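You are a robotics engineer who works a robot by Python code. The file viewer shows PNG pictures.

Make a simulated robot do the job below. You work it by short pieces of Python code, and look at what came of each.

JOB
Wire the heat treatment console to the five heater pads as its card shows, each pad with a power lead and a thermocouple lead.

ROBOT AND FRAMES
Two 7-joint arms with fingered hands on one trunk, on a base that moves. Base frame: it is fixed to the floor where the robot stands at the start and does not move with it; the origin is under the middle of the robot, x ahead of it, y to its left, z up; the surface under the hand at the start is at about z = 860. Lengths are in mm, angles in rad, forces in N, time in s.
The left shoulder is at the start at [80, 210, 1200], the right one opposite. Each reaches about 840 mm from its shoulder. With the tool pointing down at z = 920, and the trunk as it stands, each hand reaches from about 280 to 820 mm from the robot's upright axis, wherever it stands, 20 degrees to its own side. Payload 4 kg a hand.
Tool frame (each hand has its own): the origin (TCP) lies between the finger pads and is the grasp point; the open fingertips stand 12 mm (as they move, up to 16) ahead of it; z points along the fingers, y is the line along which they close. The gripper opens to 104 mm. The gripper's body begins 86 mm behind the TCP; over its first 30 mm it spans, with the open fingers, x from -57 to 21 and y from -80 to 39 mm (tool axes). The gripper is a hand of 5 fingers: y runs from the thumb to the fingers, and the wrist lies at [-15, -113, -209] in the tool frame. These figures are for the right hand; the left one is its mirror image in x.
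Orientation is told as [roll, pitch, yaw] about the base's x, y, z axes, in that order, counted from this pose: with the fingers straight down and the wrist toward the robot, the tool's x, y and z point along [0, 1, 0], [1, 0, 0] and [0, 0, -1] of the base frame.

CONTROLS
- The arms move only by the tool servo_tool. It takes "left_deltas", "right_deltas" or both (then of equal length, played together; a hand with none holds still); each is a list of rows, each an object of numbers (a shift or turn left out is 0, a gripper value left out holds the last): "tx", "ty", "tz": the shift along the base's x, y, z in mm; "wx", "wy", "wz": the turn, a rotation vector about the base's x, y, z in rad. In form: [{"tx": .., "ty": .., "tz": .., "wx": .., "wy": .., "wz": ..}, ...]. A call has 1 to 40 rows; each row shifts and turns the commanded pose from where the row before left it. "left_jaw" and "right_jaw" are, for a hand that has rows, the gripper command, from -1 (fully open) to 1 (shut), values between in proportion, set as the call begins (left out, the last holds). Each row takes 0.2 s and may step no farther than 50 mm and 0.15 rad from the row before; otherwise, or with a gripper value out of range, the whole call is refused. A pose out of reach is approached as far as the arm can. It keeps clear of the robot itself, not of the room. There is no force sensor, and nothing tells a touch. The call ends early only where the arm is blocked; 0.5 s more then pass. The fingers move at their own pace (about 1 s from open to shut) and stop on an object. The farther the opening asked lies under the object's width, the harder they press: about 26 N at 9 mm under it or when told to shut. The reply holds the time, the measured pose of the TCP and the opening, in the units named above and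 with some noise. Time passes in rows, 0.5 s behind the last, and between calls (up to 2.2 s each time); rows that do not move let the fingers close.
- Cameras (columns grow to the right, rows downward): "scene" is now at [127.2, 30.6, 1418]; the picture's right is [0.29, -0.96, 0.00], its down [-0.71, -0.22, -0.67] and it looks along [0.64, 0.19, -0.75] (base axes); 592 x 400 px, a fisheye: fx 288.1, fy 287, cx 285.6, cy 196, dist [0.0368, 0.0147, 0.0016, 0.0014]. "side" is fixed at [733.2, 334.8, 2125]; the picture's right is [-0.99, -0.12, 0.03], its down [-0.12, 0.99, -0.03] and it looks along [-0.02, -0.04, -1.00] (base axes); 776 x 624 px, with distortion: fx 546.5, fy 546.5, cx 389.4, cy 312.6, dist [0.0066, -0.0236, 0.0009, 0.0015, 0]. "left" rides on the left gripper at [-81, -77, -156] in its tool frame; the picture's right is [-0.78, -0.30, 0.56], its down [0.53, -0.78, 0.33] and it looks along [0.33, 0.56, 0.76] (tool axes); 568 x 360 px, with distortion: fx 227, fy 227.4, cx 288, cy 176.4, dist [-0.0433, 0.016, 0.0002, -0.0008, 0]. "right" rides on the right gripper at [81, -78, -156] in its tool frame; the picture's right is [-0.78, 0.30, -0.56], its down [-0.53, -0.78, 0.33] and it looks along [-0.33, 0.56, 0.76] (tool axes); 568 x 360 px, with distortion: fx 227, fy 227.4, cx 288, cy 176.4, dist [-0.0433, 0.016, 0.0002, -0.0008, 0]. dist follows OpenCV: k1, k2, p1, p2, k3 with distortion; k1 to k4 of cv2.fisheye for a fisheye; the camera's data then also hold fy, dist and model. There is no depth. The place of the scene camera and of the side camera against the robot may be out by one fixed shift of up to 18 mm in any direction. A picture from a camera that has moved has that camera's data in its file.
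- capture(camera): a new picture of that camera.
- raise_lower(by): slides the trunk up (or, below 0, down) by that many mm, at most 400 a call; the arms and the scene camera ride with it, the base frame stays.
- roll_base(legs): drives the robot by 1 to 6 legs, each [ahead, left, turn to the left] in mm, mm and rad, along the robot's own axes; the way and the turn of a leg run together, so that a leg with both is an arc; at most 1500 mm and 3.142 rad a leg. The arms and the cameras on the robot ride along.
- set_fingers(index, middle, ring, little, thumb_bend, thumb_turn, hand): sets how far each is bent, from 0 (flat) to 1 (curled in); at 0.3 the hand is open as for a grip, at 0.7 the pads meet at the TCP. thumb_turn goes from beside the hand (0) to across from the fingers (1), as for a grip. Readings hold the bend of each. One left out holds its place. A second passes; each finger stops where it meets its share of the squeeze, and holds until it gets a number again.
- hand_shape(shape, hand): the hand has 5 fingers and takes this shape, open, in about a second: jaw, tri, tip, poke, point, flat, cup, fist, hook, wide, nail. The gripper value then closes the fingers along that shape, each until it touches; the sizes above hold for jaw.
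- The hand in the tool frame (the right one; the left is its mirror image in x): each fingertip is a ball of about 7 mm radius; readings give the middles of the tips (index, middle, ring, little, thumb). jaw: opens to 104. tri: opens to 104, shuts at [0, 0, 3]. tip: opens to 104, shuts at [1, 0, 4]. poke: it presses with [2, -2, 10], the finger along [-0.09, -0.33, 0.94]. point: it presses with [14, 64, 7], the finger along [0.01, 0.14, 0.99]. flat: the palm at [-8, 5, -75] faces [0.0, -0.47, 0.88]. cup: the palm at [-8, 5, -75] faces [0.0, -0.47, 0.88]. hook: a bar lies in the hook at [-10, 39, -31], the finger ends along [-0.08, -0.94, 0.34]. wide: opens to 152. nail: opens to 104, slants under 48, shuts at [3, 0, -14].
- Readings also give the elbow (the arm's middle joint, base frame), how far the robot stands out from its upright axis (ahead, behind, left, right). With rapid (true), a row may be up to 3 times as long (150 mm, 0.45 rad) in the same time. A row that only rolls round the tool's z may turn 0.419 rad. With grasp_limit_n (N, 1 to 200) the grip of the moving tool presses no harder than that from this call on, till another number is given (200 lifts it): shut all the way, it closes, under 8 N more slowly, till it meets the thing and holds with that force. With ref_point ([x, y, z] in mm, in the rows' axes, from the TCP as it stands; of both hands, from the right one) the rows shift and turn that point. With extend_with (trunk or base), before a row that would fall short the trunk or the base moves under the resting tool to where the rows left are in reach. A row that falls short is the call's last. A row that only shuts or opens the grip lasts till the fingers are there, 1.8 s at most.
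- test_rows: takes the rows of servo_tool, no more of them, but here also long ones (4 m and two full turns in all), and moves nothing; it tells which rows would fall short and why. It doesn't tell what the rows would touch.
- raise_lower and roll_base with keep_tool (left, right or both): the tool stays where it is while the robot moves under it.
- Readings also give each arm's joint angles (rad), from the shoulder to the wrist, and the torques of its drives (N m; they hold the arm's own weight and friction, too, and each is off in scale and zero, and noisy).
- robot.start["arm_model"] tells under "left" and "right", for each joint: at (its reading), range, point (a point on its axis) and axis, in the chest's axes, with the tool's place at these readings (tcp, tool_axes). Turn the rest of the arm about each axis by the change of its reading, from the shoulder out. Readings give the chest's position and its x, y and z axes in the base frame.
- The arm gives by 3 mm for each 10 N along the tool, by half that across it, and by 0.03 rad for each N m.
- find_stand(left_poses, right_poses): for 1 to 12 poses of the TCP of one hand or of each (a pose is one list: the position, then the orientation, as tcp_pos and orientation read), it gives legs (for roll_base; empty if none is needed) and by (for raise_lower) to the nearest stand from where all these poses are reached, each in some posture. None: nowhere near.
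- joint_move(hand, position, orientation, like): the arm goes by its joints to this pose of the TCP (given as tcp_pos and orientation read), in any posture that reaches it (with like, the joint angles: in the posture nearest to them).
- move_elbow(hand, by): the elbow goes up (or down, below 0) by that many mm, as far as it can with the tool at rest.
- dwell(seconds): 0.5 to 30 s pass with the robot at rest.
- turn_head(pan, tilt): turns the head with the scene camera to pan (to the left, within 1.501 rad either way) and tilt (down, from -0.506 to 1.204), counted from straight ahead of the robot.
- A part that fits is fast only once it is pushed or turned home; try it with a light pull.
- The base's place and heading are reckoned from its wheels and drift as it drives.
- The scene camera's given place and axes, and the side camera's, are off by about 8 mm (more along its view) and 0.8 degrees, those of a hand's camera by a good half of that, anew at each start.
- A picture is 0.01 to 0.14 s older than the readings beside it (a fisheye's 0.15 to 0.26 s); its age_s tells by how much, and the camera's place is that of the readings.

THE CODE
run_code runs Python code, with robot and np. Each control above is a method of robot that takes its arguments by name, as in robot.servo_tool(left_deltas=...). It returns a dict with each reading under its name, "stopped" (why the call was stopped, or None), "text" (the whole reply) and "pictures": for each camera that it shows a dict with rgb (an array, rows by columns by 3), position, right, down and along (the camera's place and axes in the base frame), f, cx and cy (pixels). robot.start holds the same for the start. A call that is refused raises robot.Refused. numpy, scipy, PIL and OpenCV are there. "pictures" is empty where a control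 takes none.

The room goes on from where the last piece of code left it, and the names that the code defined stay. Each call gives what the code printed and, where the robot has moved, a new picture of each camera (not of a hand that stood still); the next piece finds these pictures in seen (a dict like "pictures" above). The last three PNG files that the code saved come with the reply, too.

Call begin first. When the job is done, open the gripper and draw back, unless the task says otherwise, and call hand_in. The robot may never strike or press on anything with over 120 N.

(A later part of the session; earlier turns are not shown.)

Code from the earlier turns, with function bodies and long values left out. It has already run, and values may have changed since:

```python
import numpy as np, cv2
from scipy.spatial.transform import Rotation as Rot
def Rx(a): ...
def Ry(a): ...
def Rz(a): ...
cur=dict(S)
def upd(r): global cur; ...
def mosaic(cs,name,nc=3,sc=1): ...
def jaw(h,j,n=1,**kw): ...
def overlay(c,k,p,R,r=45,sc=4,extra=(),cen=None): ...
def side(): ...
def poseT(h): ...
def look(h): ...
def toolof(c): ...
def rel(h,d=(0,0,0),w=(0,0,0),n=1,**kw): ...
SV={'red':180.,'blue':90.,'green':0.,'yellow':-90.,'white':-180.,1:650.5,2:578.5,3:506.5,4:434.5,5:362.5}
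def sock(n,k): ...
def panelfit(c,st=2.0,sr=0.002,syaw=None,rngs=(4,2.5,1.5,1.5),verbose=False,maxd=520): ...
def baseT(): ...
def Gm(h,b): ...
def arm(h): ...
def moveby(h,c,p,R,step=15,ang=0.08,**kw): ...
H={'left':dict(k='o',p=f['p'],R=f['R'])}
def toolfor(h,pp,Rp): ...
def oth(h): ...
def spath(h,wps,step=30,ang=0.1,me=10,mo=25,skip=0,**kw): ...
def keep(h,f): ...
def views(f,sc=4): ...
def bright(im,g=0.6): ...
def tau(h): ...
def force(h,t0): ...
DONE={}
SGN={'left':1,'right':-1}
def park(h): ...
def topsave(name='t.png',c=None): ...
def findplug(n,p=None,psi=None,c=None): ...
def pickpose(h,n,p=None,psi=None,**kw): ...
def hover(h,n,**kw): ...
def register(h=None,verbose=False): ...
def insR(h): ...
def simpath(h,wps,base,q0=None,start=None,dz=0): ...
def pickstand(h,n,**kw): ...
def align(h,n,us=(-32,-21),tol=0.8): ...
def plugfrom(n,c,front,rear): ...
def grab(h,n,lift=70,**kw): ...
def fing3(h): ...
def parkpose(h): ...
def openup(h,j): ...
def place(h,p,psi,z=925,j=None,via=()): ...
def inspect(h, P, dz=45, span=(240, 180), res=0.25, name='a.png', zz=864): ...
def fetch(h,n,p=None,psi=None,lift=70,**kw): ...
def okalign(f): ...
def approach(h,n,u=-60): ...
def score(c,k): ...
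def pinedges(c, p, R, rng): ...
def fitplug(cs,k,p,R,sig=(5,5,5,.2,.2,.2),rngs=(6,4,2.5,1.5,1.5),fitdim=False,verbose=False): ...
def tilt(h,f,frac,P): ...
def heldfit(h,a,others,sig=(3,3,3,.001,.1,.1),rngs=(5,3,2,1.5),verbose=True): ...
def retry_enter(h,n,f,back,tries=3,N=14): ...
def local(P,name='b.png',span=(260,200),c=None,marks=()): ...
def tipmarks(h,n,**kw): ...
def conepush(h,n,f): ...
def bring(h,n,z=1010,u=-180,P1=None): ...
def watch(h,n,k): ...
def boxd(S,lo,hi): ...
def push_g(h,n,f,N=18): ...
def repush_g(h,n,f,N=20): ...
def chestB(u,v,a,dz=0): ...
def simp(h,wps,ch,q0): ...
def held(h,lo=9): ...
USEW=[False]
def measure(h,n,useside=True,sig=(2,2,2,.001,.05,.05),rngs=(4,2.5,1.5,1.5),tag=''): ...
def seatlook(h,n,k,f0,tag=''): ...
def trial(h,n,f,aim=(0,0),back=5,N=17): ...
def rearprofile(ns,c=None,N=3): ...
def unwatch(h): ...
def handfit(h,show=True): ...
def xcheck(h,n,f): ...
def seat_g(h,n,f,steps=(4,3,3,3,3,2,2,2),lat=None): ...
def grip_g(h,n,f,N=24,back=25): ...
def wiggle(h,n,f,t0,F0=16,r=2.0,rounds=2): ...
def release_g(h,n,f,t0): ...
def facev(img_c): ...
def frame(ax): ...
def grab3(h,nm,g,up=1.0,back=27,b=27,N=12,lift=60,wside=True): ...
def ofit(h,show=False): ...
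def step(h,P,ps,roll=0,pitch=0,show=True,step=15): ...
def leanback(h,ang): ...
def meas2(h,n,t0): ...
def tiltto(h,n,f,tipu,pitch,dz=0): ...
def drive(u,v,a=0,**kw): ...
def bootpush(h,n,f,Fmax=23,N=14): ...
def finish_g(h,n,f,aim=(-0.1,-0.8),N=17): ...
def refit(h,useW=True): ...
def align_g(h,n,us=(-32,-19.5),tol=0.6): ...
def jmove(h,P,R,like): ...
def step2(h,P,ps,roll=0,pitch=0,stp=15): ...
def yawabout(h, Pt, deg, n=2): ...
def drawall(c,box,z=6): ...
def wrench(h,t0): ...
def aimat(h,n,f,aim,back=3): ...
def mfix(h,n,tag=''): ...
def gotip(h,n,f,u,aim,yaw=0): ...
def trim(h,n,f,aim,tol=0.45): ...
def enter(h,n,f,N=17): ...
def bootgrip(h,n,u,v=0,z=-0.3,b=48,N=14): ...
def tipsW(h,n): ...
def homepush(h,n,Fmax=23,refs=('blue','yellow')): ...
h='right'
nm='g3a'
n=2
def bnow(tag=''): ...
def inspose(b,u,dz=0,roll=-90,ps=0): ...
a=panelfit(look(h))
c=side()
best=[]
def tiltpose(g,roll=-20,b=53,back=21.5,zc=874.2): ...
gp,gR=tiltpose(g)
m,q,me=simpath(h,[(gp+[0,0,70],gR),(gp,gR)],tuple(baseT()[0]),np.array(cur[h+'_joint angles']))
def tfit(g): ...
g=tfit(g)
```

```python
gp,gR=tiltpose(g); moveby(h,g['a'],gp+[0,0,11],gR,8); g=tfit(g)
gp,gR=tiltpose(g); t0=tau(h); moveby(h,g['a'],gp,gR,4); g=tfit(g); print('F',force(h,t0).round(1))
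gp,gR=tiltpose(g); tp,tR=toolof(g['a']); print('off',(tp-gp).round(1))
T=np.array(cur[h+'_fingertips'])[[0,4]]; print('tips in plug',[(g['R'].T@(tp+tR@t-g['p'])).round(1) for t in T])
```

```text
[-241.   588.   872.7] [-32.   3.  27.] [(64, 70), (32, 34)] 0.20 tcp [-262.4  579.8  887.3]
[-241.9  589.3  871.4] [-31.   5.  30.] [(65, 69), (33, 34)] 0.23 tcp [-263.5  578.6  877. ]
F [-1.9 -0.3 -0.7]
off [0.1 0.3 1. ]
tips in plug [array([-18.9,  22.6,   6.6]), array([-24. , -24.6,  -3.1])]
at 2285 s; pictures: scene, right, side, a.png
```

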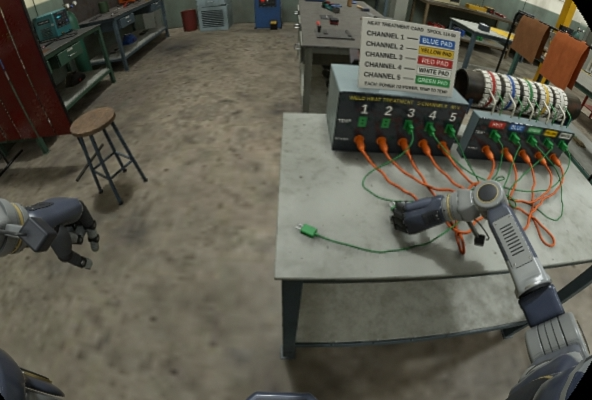

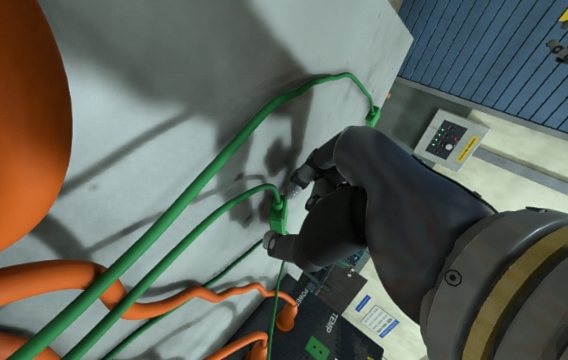

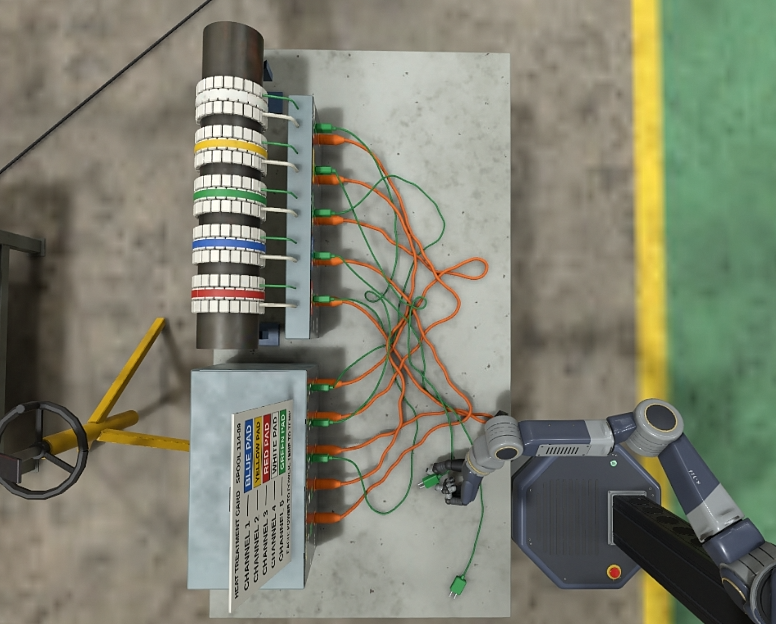

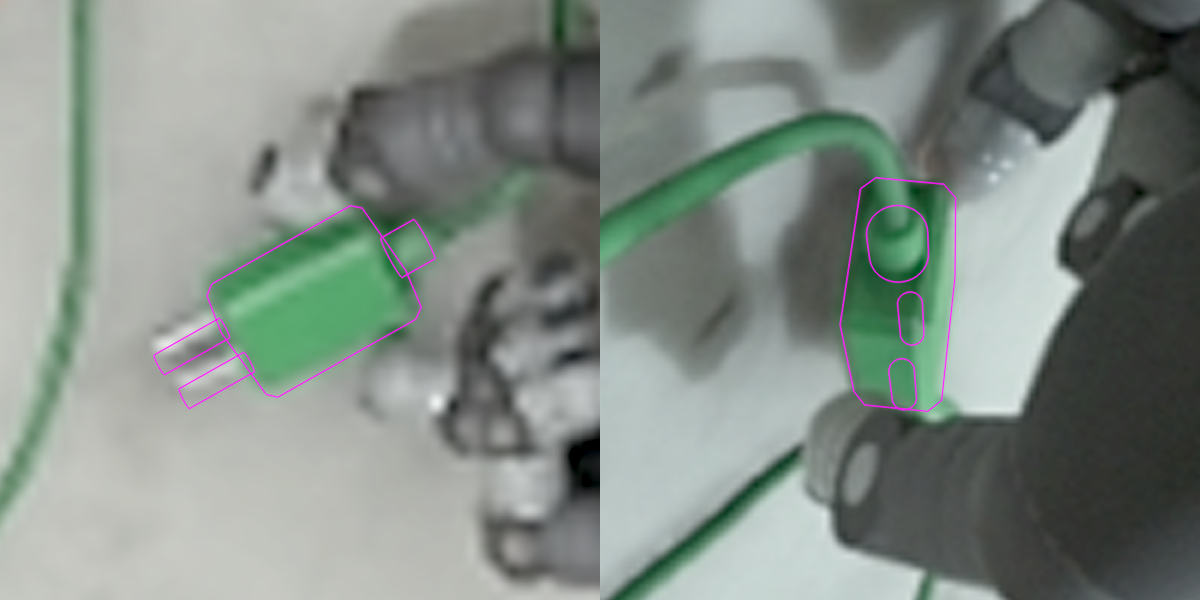

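```python
rel(h,[0,0,-2.0],n=2); print(force(h,t0).round(1))
jaw(h,1.0,2,grasp_limit_n=5); fing3(h); g=tfit(g)
jaw(h,1.0,2,grasp_limit_n=18); fing3(h)
tp,tR=toolof(g['a']); H[h]=dict(k='g',n=nm,p=tR.T@(g['p']-tp),R=tR.T@g['R'])
rel(h,[0,0,12],n=2); rel(h,[0,0,18],n=2); fing3(h)
a=panelfit(look(h)); tp,tR=toolof(a); g['p']=tp+tR@H[h]['p']; g['R']=tR@H[h]['R']; g=tfit(g); tp,tR=toolof(g['a'])
H[h]['p'],H[h]['R']=tR.T@(g['p']-tp),tR.T@g['R']
T=np.array(cur[h+'_fingertips'])[[0,4]]; print('tips in plug',[(H[h]['R'].T@(t-H[h]['p'])).round(1) for t in T]); print(H[h]['R'].round(2))
```

```text
[-0.3  0.3 -3.9]
   tip 21.4 [0.5, 16.7, 3.8]  [-0.3, -19.2, 3.0]
[-240.8  585.9  871.4] [-25.   2.  26.] [(48, 71), (31, 34)] 0.13 tcp [-263.9  577.9  875.4]
   tip 18.7 [0.8, 15.6, 4.5]  [1.3, -18.0, 3.1]
   tip 19.3 [0.8, 15.6, 4.5]  [0.5, -18.8, 3.1]
[-240.8  585.8  900.3] [-24.   1.  25.] [(35, 72), (32, 35)] 0.14 tcp [-264.8  577.6  904.1]
tips in plug [array([-22.6,  16.8,   1.9]), array([-22.4, -17.6,   1. ])]
[[-0.58  0.03 -0.81]
 [-0.03  1.    0.06]
 [ 0.81  0.06 -0.58]]
at 2290 s; pictures: scene, right, side, a.png
```

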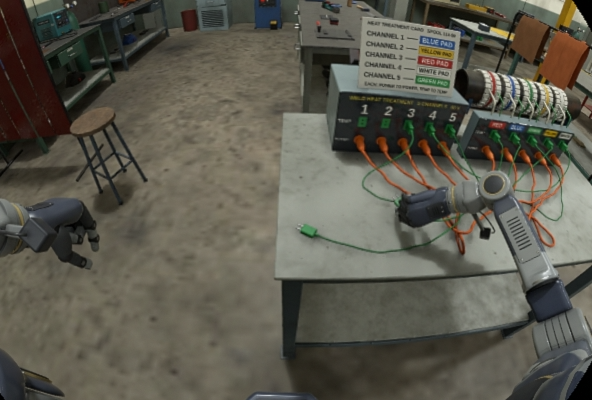

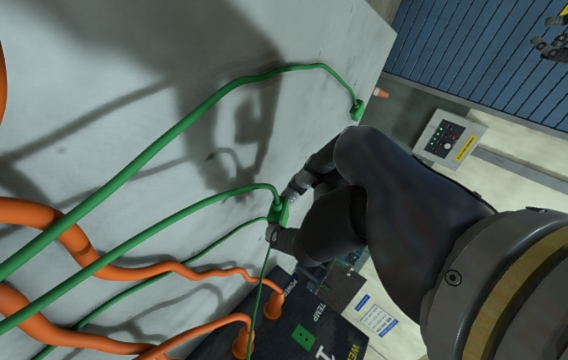

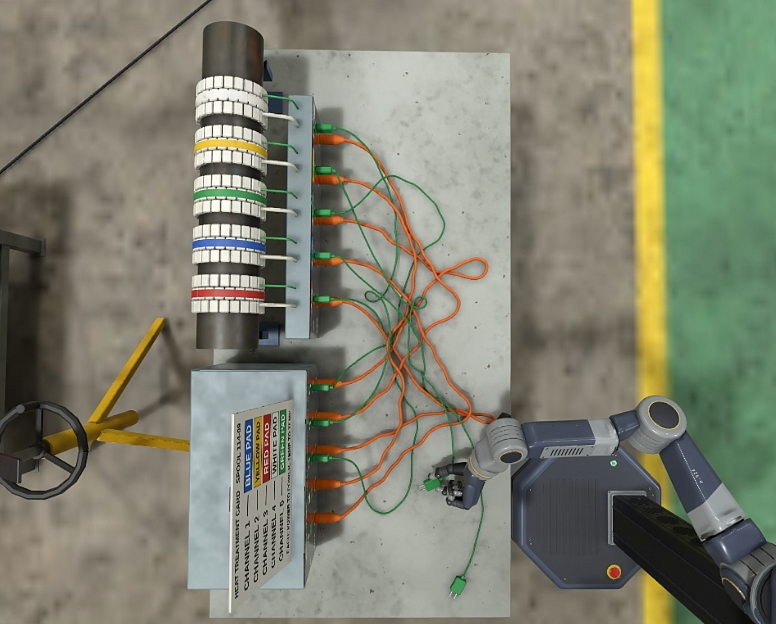

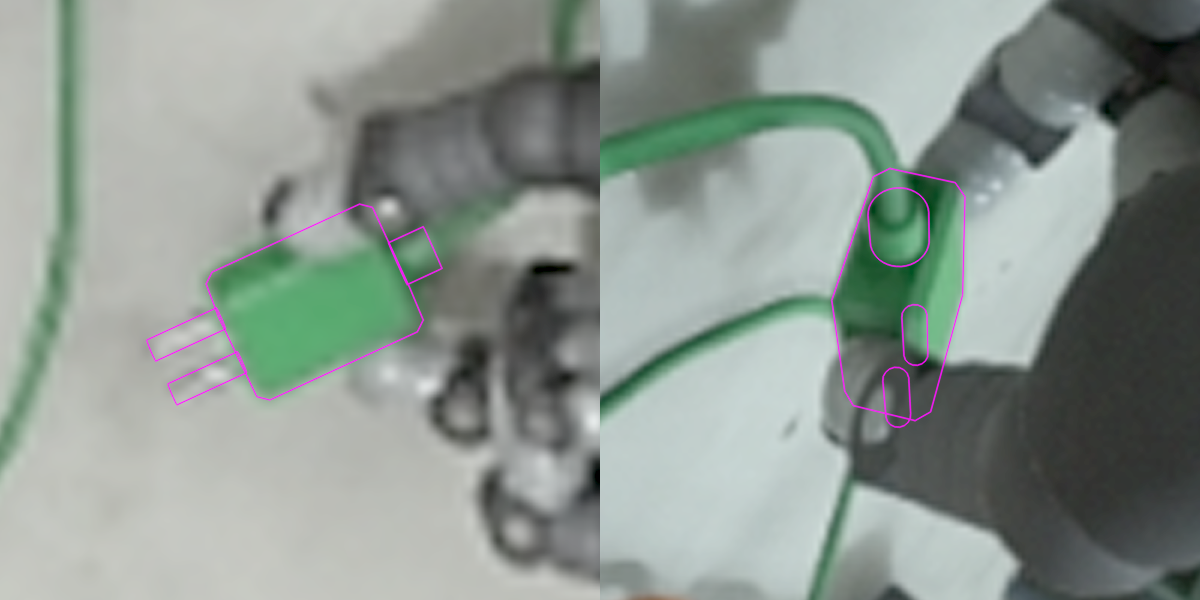

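```python
rel(h,[0,0,40],n=2,grasp_limit_n=22)
step2(h,(-255,570,1000),15,roll=-45,stp=25)
step2(h,(-265,570,1000),5,roll=-85,stp=25)
drive(-742,SV[n]-SGN[h]*300); register(h); held(h)
spath(h,[toolfor(h,sock(n,'g')+[-62,0,-2],insR(h))],20,0.08); arm(h)
watch(oth(h),n,'g'); g=refit(h); print('b %.1f'%np.degrees(np.arctan2(H[h]['R'][2,0],-H[h]['R'][0,0])))
```

```text
base [-738.  875.] -0.00 
registered right [-3.4  0.5] 2.4 244
right q [0.623, 1.342, -1.667, 1.414, 0.485, -1.37, -1.531] elbow [-437.  477. 1132.] wrist [-246.  709. 1099.] tcp [-86.6 583.4 969.6]
406 55 19 [-12.5  -1.3  23.1] [-0.64 -0.02  0.77] [ 1.    0.07 -0.01] [(48, 72), (25, 33), (52, 59)] 0.16
403 55 12 [-12.5  -1.2  23. ] [-0.64 -0.01  0.77] [ 1.    0.07 -0.02] [(49, 72), (25, 33), (52, 59)] 0.16
383 45 19 [-12.7  -1.3  23. ] [-0.65 -0.03  0.76] [1.   0.08 0.  ] [(49, 73), (25, 33), (53, 60)] 0.18
382 65 19 [-12.3  -1.2  23.3] [-0.63 -0.02  0.78] [ 1.    0.05 -0.01] [(48, 72), (25, 33), (52, 59)] 0.18
tips in plug [array([-22.5,  16.9,   1.8]), array([-24.2, -17.6,   2.5])]
b 50.4
at 2304 s; pictures: scene, right, left, side, a.png
```

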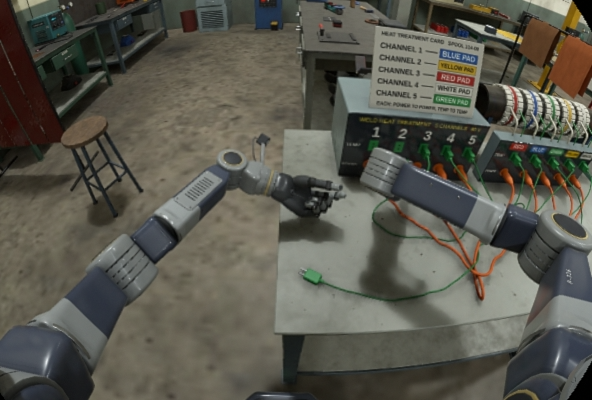

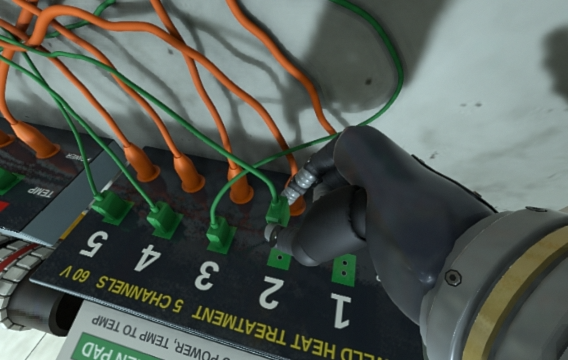

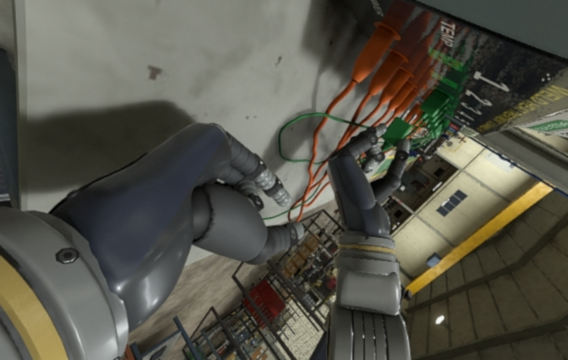

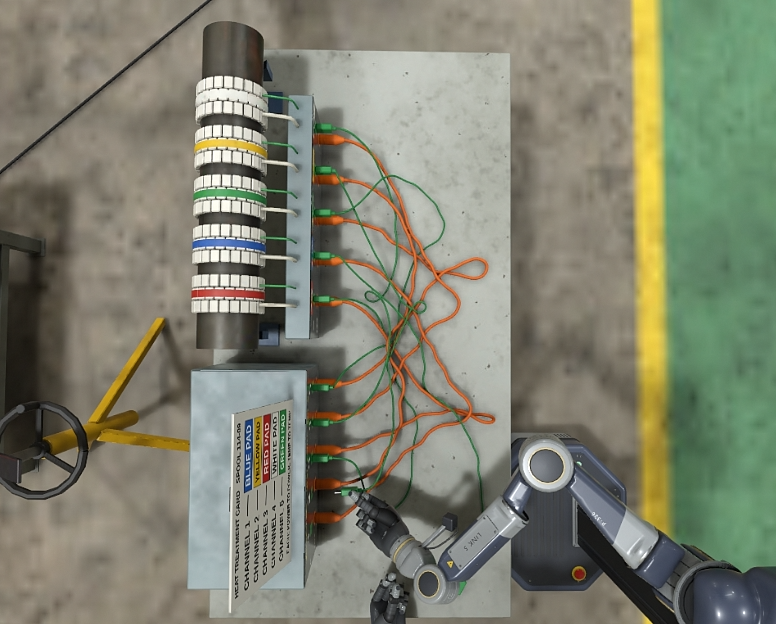

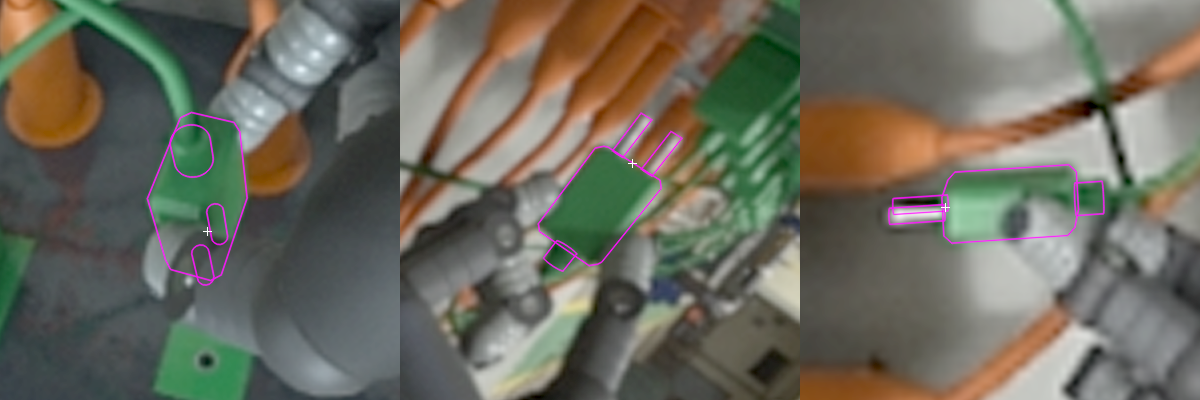

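```python
def mfix(h,n,tag=''):
    f=measure(h,n,sig=(0.7,0.7,0.7,.012,.025,.012),rngs=(2,1.5,1.5),tag=tag)
    b0=np.arctan2(H[h]['R'][2,0],-H[h]['R'][0,0]); b1=np.arctan2(f['Rt'][2,0],-f['Rt'][0,0]); Q=Ry(0.7*(b1-b0)); c0=np.array([0,0,3.5])
    H[h]['R']=Q@H[h]['R']; H[h]['p']=c0+Q@(H[h]['p']-c0)
    tp,tR=toolof(f['cams'][0]); f['tip0']=tp+tR@(H[h]['p']+15*H[h]['R'][:,0])-sock(n,'g'); print('      rigid tip',f['tip0'].round(1),'b %.1f -> %.1f'%(np.degrees(b1),np.degrees(np.arctan2(H[h]['R'][2,0],-H[h]['R'][0,0])))); return f
USEW[0]=True; f=measure(h,n); keep(h,f); USEW[0]=False
gotip(h,n,f,-34,(-0.3,-1.0),0); f=mfix(h,n)
gotip(h,n,f,-20,(-0.3,-1.0),0); f=mfix(h,n)
f=trim(h,n,f,(-0.3,-0.9),0.55)
mosaic([bright(i) for i in views(f)],'a.png',3); xcheck(h,n,f)
```

```text
face [-61.4  -1.2  -5.1] tip [-46.5  -0.1  -5. ] ang [ 3.3 -0.2  4.2] in hand [-12.6  -1.4  23.1] [-0.642 -0.035  0.766] tcp [-87.5 580.7 969.3] [(49, 73), (51, 59), (25, 33)] 0.16 w 20.6
 face [-33.6   0.8  -1.1] tip [-18.6   1.   -1.2] ang [-0.5  0.4  0.7] in hand [-12.7  -1.1  22.9] [-0.65  -0.028  0.76 ] tcp [-59.4 584.3 973.4] [(50, 73), (50, 73), (30, 34)] 0.19 w 20.6
      rigid tip [-18.6   0.9  -0.8] b 49.5 -> 49.6
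 face [-19.5   0.4  -0.8] tip [-4.5  0.4 -0.9] ang [-0.6  0.4  0.1] in hand [-13.1  -1.4  22.4] [-0.648 -0.029  0.761] tcp [-45.1 583.4 973.5] [(46, 73), (46, 73), (32, 34)] 0.17 w 19.9
      rigid tip [-4.3 -0.3 -0.8] b 49.6 -> 49.6
 face [-19.8   0.2  -0.6] tip [-4.8  0.2 -0.6] ang [-0.6  0.3 -0.1] in hand [-12.7  -1.5  22.4] [-0.645 -0.031  0.764] tcp [-45.2 583.5 973.6] [(44, 73), (44, 73), (31, 34)] 0.17 w 19.9
      rigid tip [-4.4 -0.3 -0.7] b 49.8 -> 49.8
{'shift': array([ 0.099, -1.446, -1.152,  0.002, -0.   ,  0.   ]), 'used': ['1g', '2g'], 'med': np.float64(0.16001984644004513), 'n': 53}
own+side [-20.2   0.3  -1.4] [-5.2  0.3 -2.1] [-1.9  2.8  0. ] [(45, 72), (29, 34)] 0.10
own+watch [-18.9   0.3  -1.9] [-3.9  0.5 -2.6] [-2.2  2.6  0.7] [(46, 72), (44, 67)] 0.14
watch+side [-19.1   0.7  -2. ] [-4.1  1.2 -2.6] [1.3 2.3 2.1] [(44, 66), (31, 34)] 0.22
all [-19.1   0.4  -1.9] [-4.1  0.6 -2.6] [-2.1  2.6  0.8] [(46, 72), (44, 67), (29, 34)] 0.15
at 2306 s; pictures: scene, right, side, a.png
```

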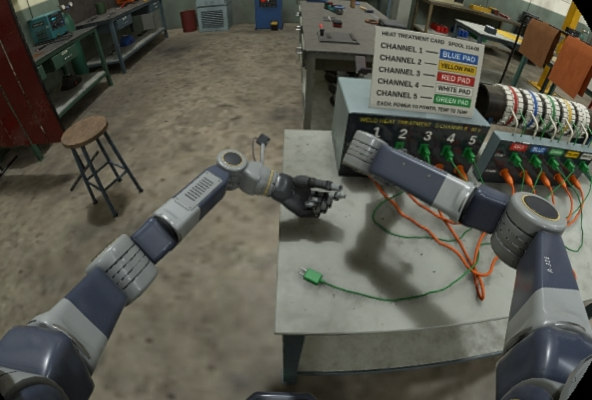

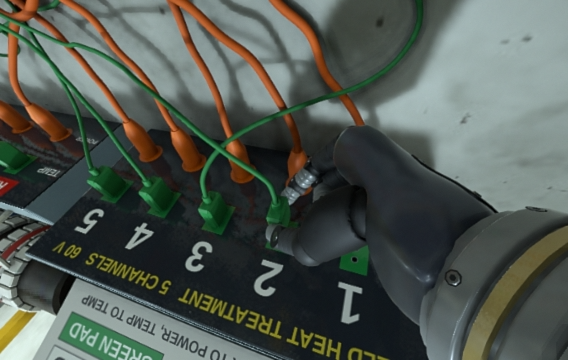

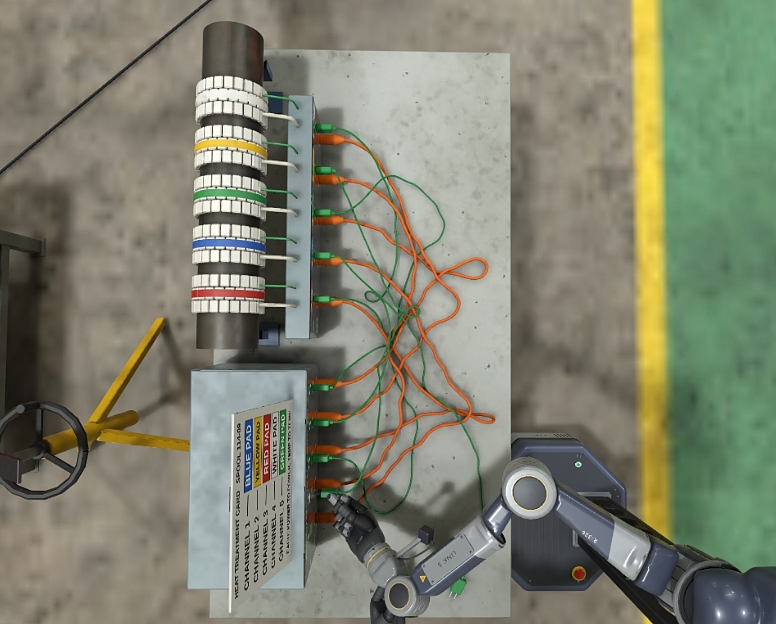

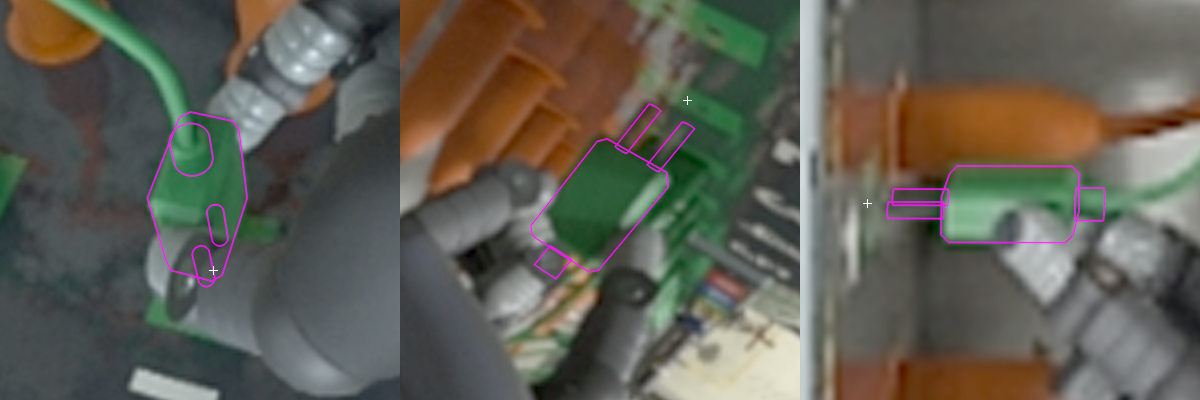

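```python
rel(h,[0,-0.3,0.5]); f=mfix(h,n); f=enter(h,n,f,N=22)
```

```text
face [-19.6  -0.2   0.3] tip [-4.6 -0.3  0.2] ang [-0.7  0.4 -0.2] in hand [-12.7  -1.4  22.5] [-0.644 -0.028  0.764] tcp [-45.  583.1 974.6] [(45, 73), (45, 73), (31, 34)] 0.20 w 19.9
      rigid tip [-4.2 -0.8  0.3] b 49.9 -> 49.8
 face [-13.8  -0.2   0.1] tip [ 1.2 -0.3 -0.3] ang [-0.7  1.3 -0.6] in hand [-12.3  -0.9  22.6] [-0.639 -0.014  0.769] tcp [-39.  583.6 974.7] [(43, 72), (43, 72), (29, 34)] 0.18 w 20.1
  F [ 0.8  0.  -0.5]
 face [-11.9  -0.1   0.1] tip [ 3.1 -0.1 -0.2] ang [-0.3  1.3  0.2] in hand [-11.9  -0.8  22. ] [-0.649 -0.012  0.761] tcp [-36.3 583.6 974.9] [(43, 73), (43, 73), (29, 34)] 0.18 w 20.0
  F [ 3.4 -0.4 -0.3]
 face [-9.5 -0.4  0.1] tip [ 5.5 -0.5 -0.3] ang [-0.4  1.3 -0.4] in hand [-10.6  -0.9  21.7] [-0.643 -0.012  0.766] tcp [-32.9 584.2 974.7] [(42, 73), (42, 73), (28, 34)] 0.21 w 18.4
  F [ 4.4 -1.2 -1.1]
 face [-8.1 -0.6 -0.3] tip [ 6.9 -0.6 -0.7] ang [-0.2  1.6 -0. ] in hand [-10.8  -0.6  21.8] [-0.648 -0.008  0.762] tcp [-31.7 583.8 974.7] [(42, 73), (42, 73), (25, 34)] 0.19 w 18.1
  F [ 6.3 -0.6 -0. ]
at 2311 s; pictures: scene, right, side, a.png
```

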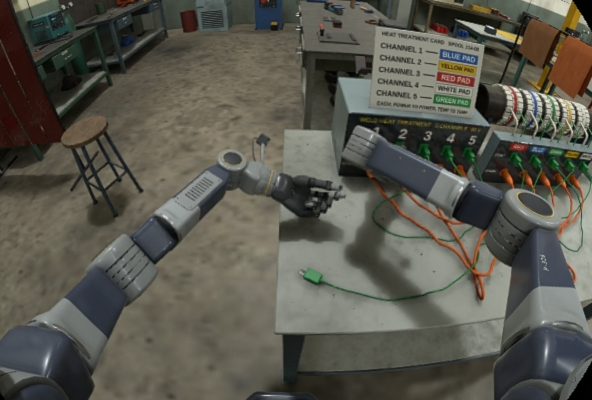

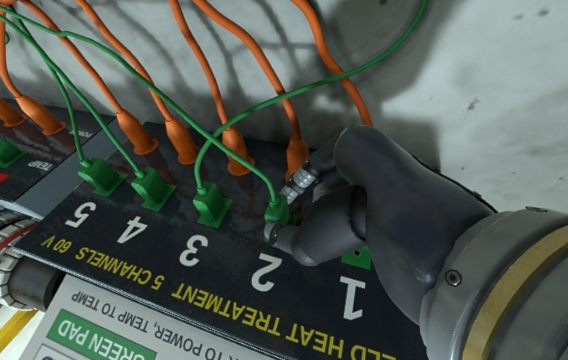

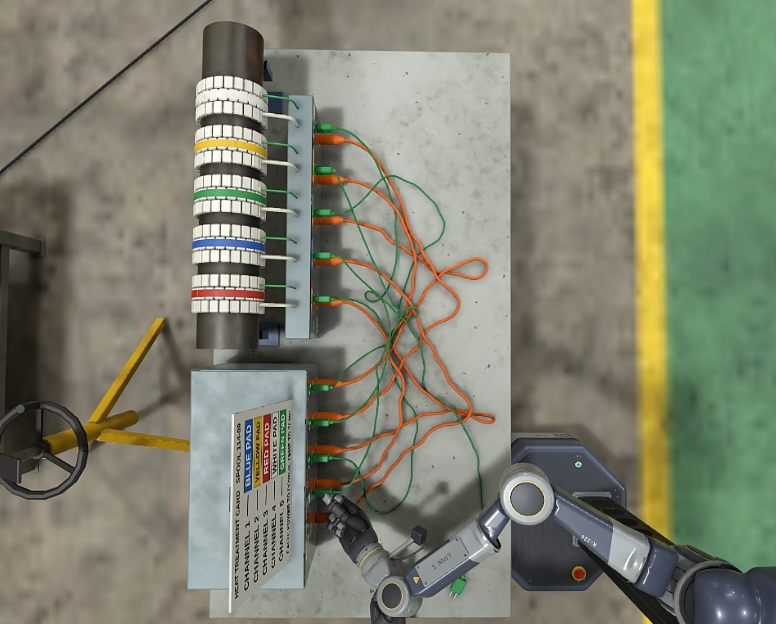

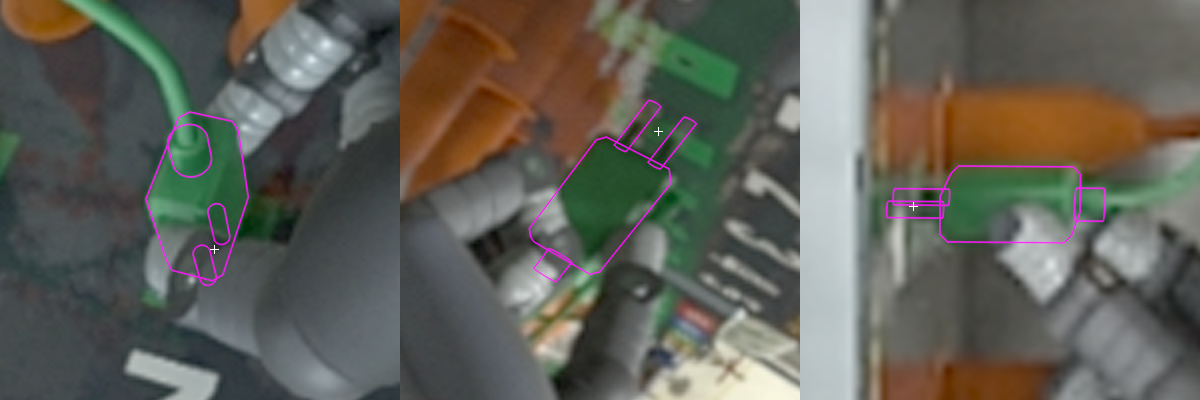

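```python
t0=f['t0']; F=f['F']
for i in range(5):
    if F[0]>13.5 or toolof(f['cams'][0])[0][0]>-21: break
    rel(h,[2.5,-np.clip(F[1]*0.3,-1,1),-np.clip(F[2]*0.3,-1,1)],n=3); F=force(h,t0); f=seatlook(h,n,'g',f); print('  F',F.round(1))
rel(h,[-max(0,F[0]/2.5),0,0],n=2); openup(h,0.3); p,R=poseT(h); rel(h,-R[:,2]*35+[-12,0,4],n=4)
f=seatlook(h,n,'g',f,'free')
mosaic([bright(i) for i in views(f)],'a.png',3); rearprofile([n,3,4])
```

```text
face [-7.1 -0.5 -0.9] axis [-0.6 -3.2] tcp [-30.5 584.2 974.8] [(41, 72), (25, 34)] 0.15 w 18.1
  F [ 7.6 -0.4  0.3]
 face [-6.4 -0.1 -1.2] axis [-0.6 -3.6] tcp [-29.3 584.6 974.7] [(45, 72), (27, 34)] 0.17 w 18.2
  F [10.1 -0.3  0. ]
 face [-5.2 -0.1 -1.6] axis [-0.4 -4. ] tcp [-28.1 584.8 974.5] [(46, 72), (27, 34)] 0.16 w 18.2
  F [12.  -0.1  0.3]
 face [-0.7 -0.1 -2. ] axis [-0.1 -4.5] tcp [-24.  584.7 974.6] [(49, 72), (24, 34)] 0.15 w 18.5
  F [13.4 -2.  -1.2]
 face [-0.5 -0.2 -2.3] axis [-0.1 -4.7] tcp [-23.9 584.9 974.8] [(47, 72), (25, 34)] 0.17 w 18.5
  F [15.  -1.2  0.7]
free face [-0.3 -0.6 -0.7] axis [-1.2 -1.7] tcp [-62.9 607.8 981.1] [(39, 61), (27, 70), (27, 34)] 0.18 w 34.7
at 2318 s; pictures: scene, right, side, a.png, b.png
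```

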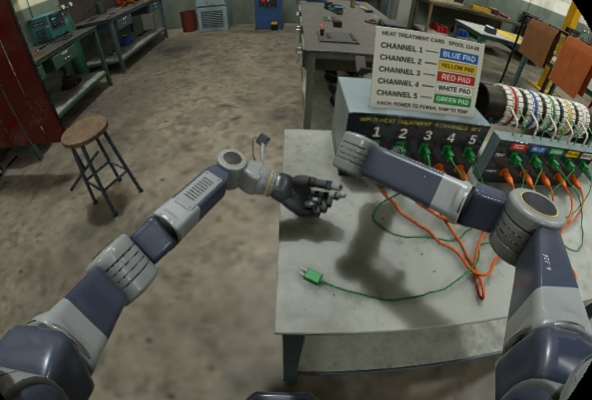

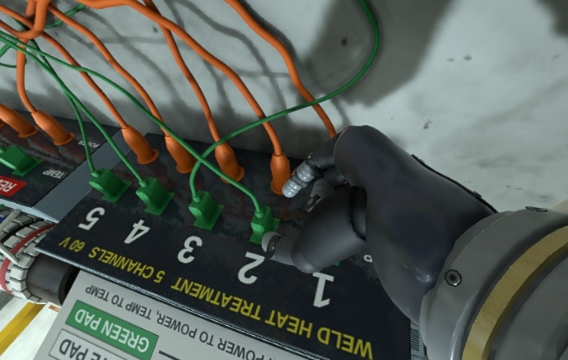

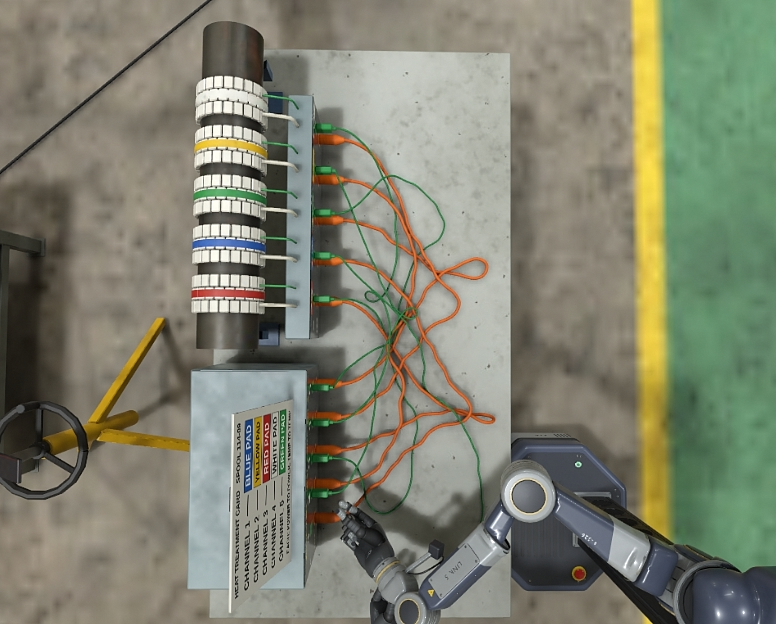

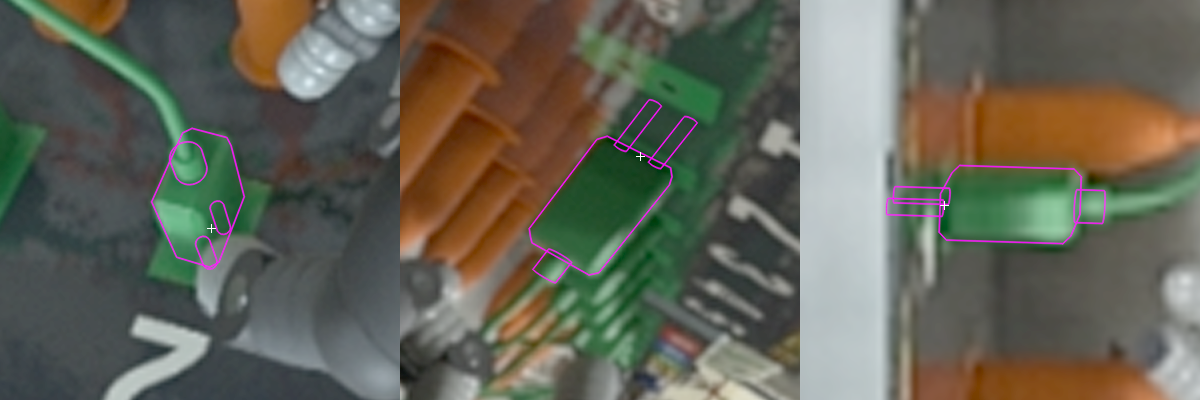

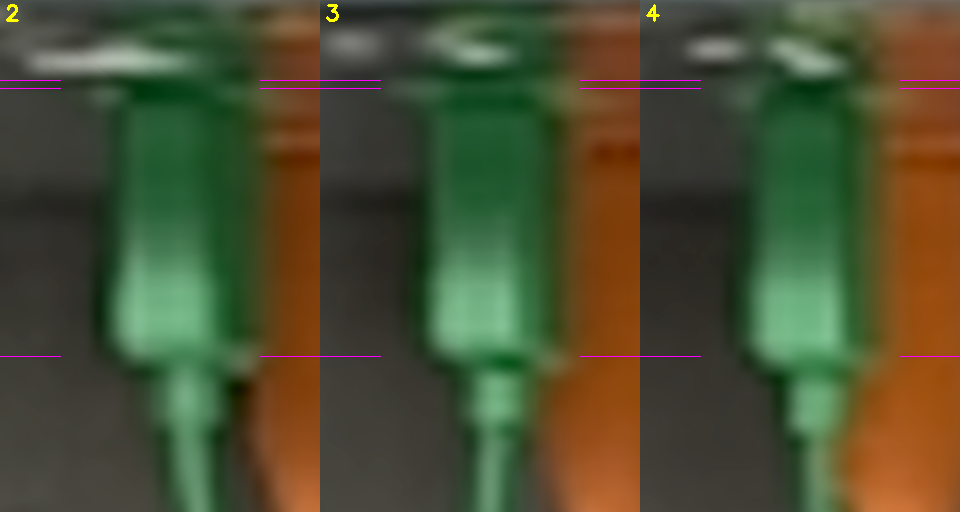

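```python
Tw=bootgrip(h,n,-39.8,0.0,b=46)
if np.abs(Tw[:,2]).min()>6: homepush(h,n,refs=(3,4))
else: print('uneven')
```

```text
tip 7.8 [1.0, 8.6, 3.8]  [1.3, -14.3, 1.7]
  tips [[-40.9, -0.4, -11.1], [-42.6, 0.8, 11.8]]
  F [11.2  0.4 -2.2]  tips [[-39.4, -0.6, -12.3], [-40.6, 0.0, 10.7]]
  F [15.9  0.1 -1.3]  tips [[-40.3, -0.5, -11.6], [-40.2, 0.1, 10.6]]
  F [25.1  0.2 -0.6]  tips [[-39.5, -0.8, -11.3], [-41.1, -0.1, 11.5]]
  pull -6.1  tips [[-40.2, -0.8, -9.6], [-41.6, 0.5, 11.0]]
at 2330 s; pictures: scene, right, side, a.png, b.png
```

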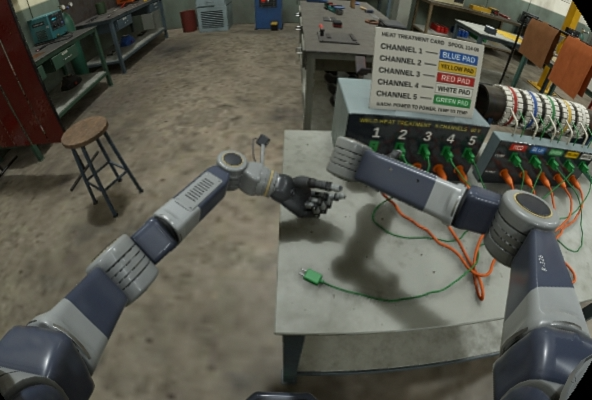

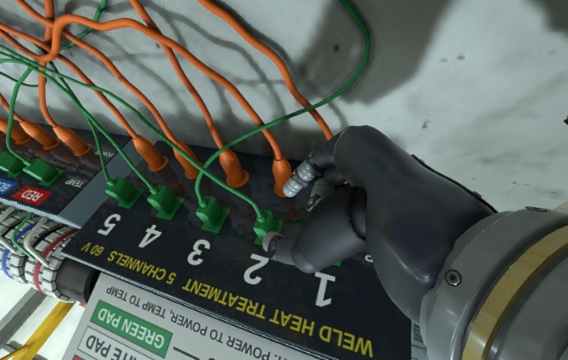

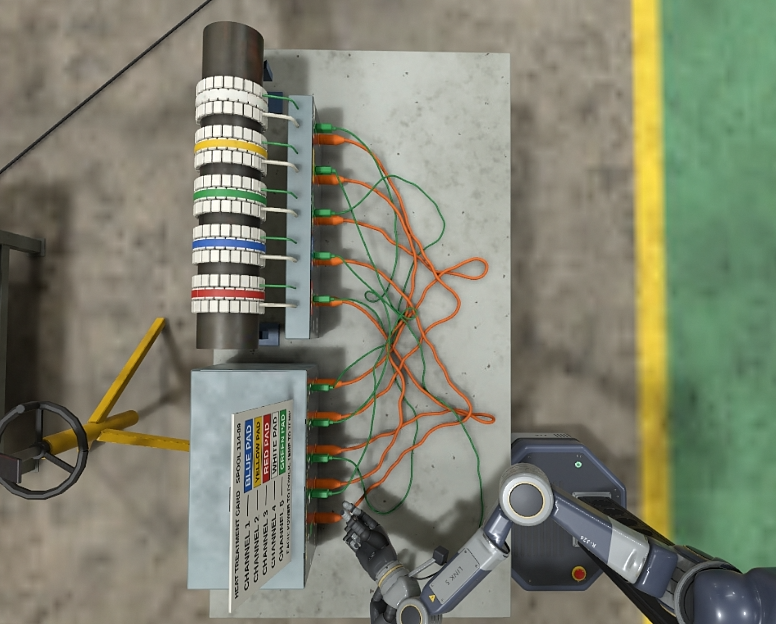

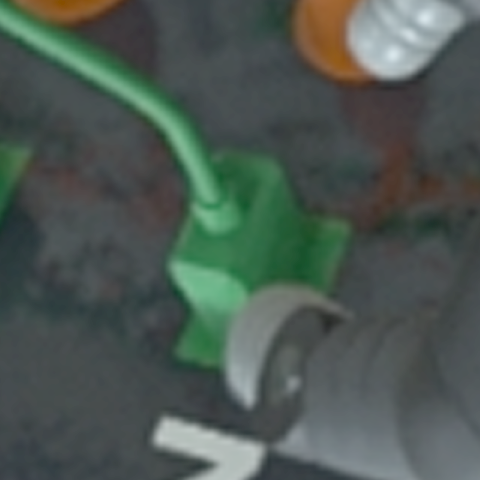

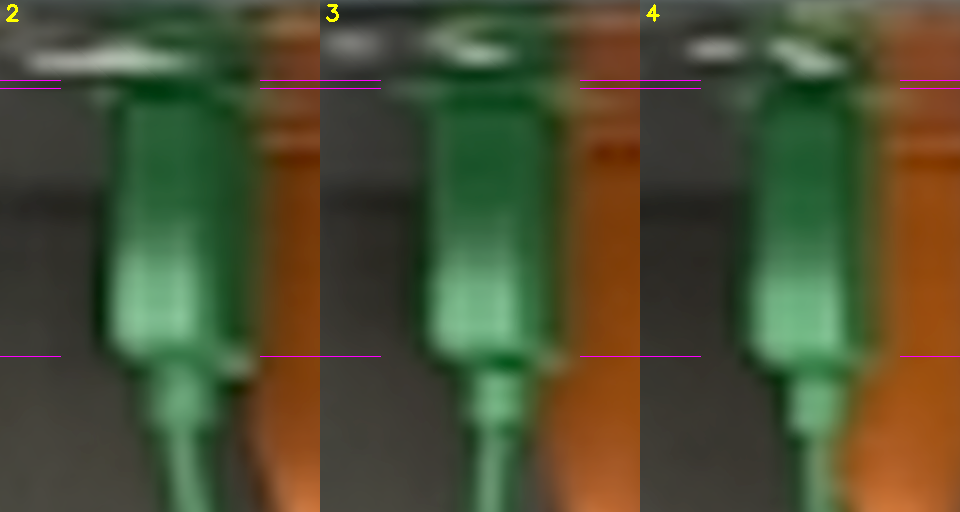

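```python
DONE[(n,'g')]='g3a'
unwatch('left'); park('right')
topsave()
nm='g5b'; findplug(nm,(-308,829),60)
b50=np.radians(50)
st=pickstand(h,nm,N=18,b=b50)
gp,gR=pickpose(h,nm,b=b50); print('cam',(gp+gR@[81,-78,-156]).round())
```

```text
unwatch (np.float64(39.41693885913897), np.float64(39.246325001826435))
g5b at [-310.7  829.5  866.7] psi 62 [(34, 36)] 0.12
  stand -742 835 margin 0.52 [ 0.83  0.77 -1.38  1.48  1.76 -1.4  -2.48]
  stand -742 755 margin 0.61 [ 0.6   0.81 -1.39  1.45  1.76 -1.2  -2.38]
cam [-331.  622.  908.]
at 2342 s; pictures: scene, right, left, side, t.png
```

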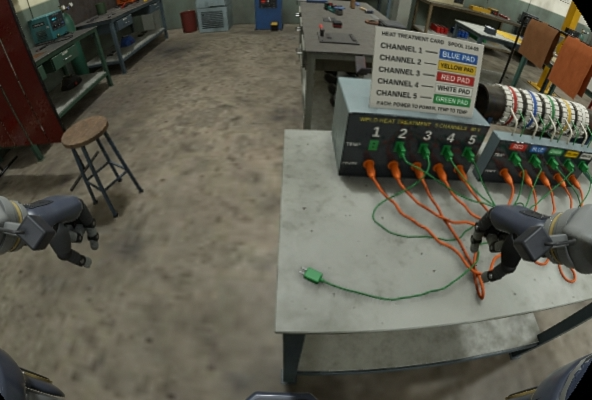

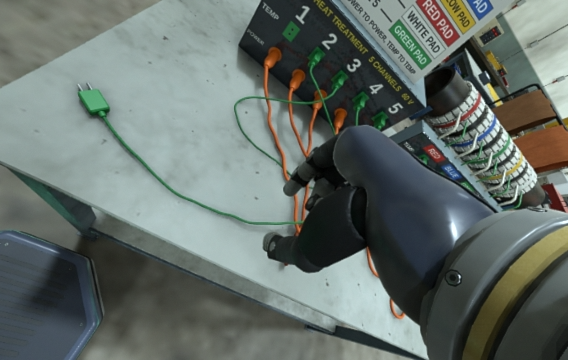

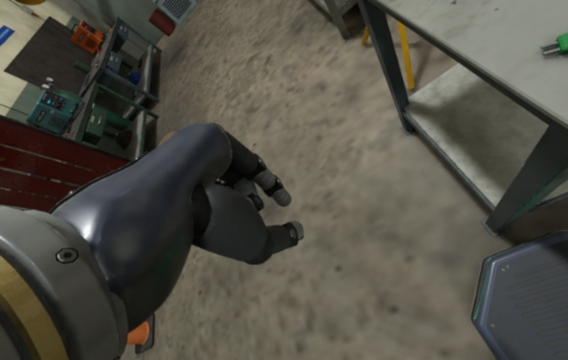

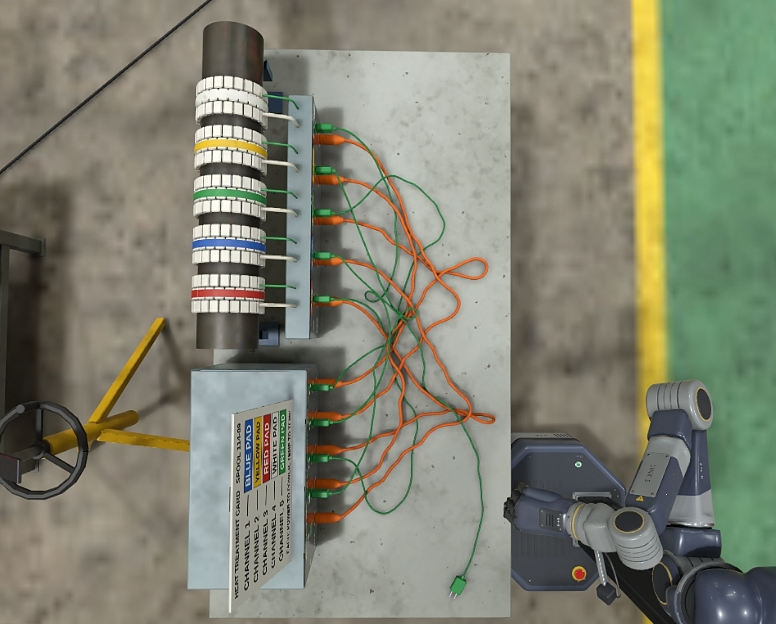

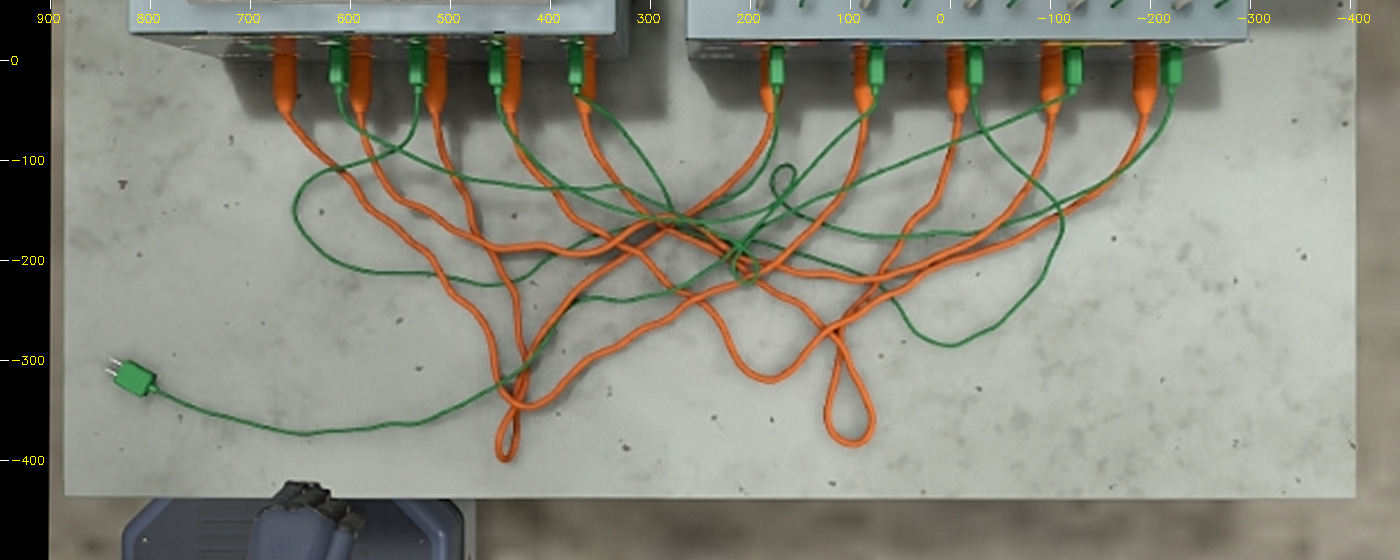

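```python
drive(*st); register(h); hover(h,nm,N=18,b=b50)
grab(h,nm,50,N=18,b=b50,back=23.0)
```

```text
base [-740.  839.] -0.00 
registered right [-1.4 -1.4] 2.0 284
right q [0.813, 0.822, -1.295, 1.566, 1.787, -1.447, -2.365] elbow [-529.  454.  991.] wrist [-293.  621. 1063.] tcp [-320.2  809.3  915.7]
  own view [-311.1  829.9  866.7] 61.0 [(69, 73)] 0.16
  own view [-310.9  830.3  866.7] 60.4 [(70, 73)] 0.16
  tcp off [-0.3 -4.2  0.9] in hand [-14.4   1.4  22.9]
   tip 22.2 [-0.4, 17.4, 3.7]  [-0.7, -21.2, 3.0]
   tip 20.1 [1.7, 14.4, 3.9]  [0.3, -19.4, 2.9]
at 2355 s; pictures: scene, right, left, side, a.png
```

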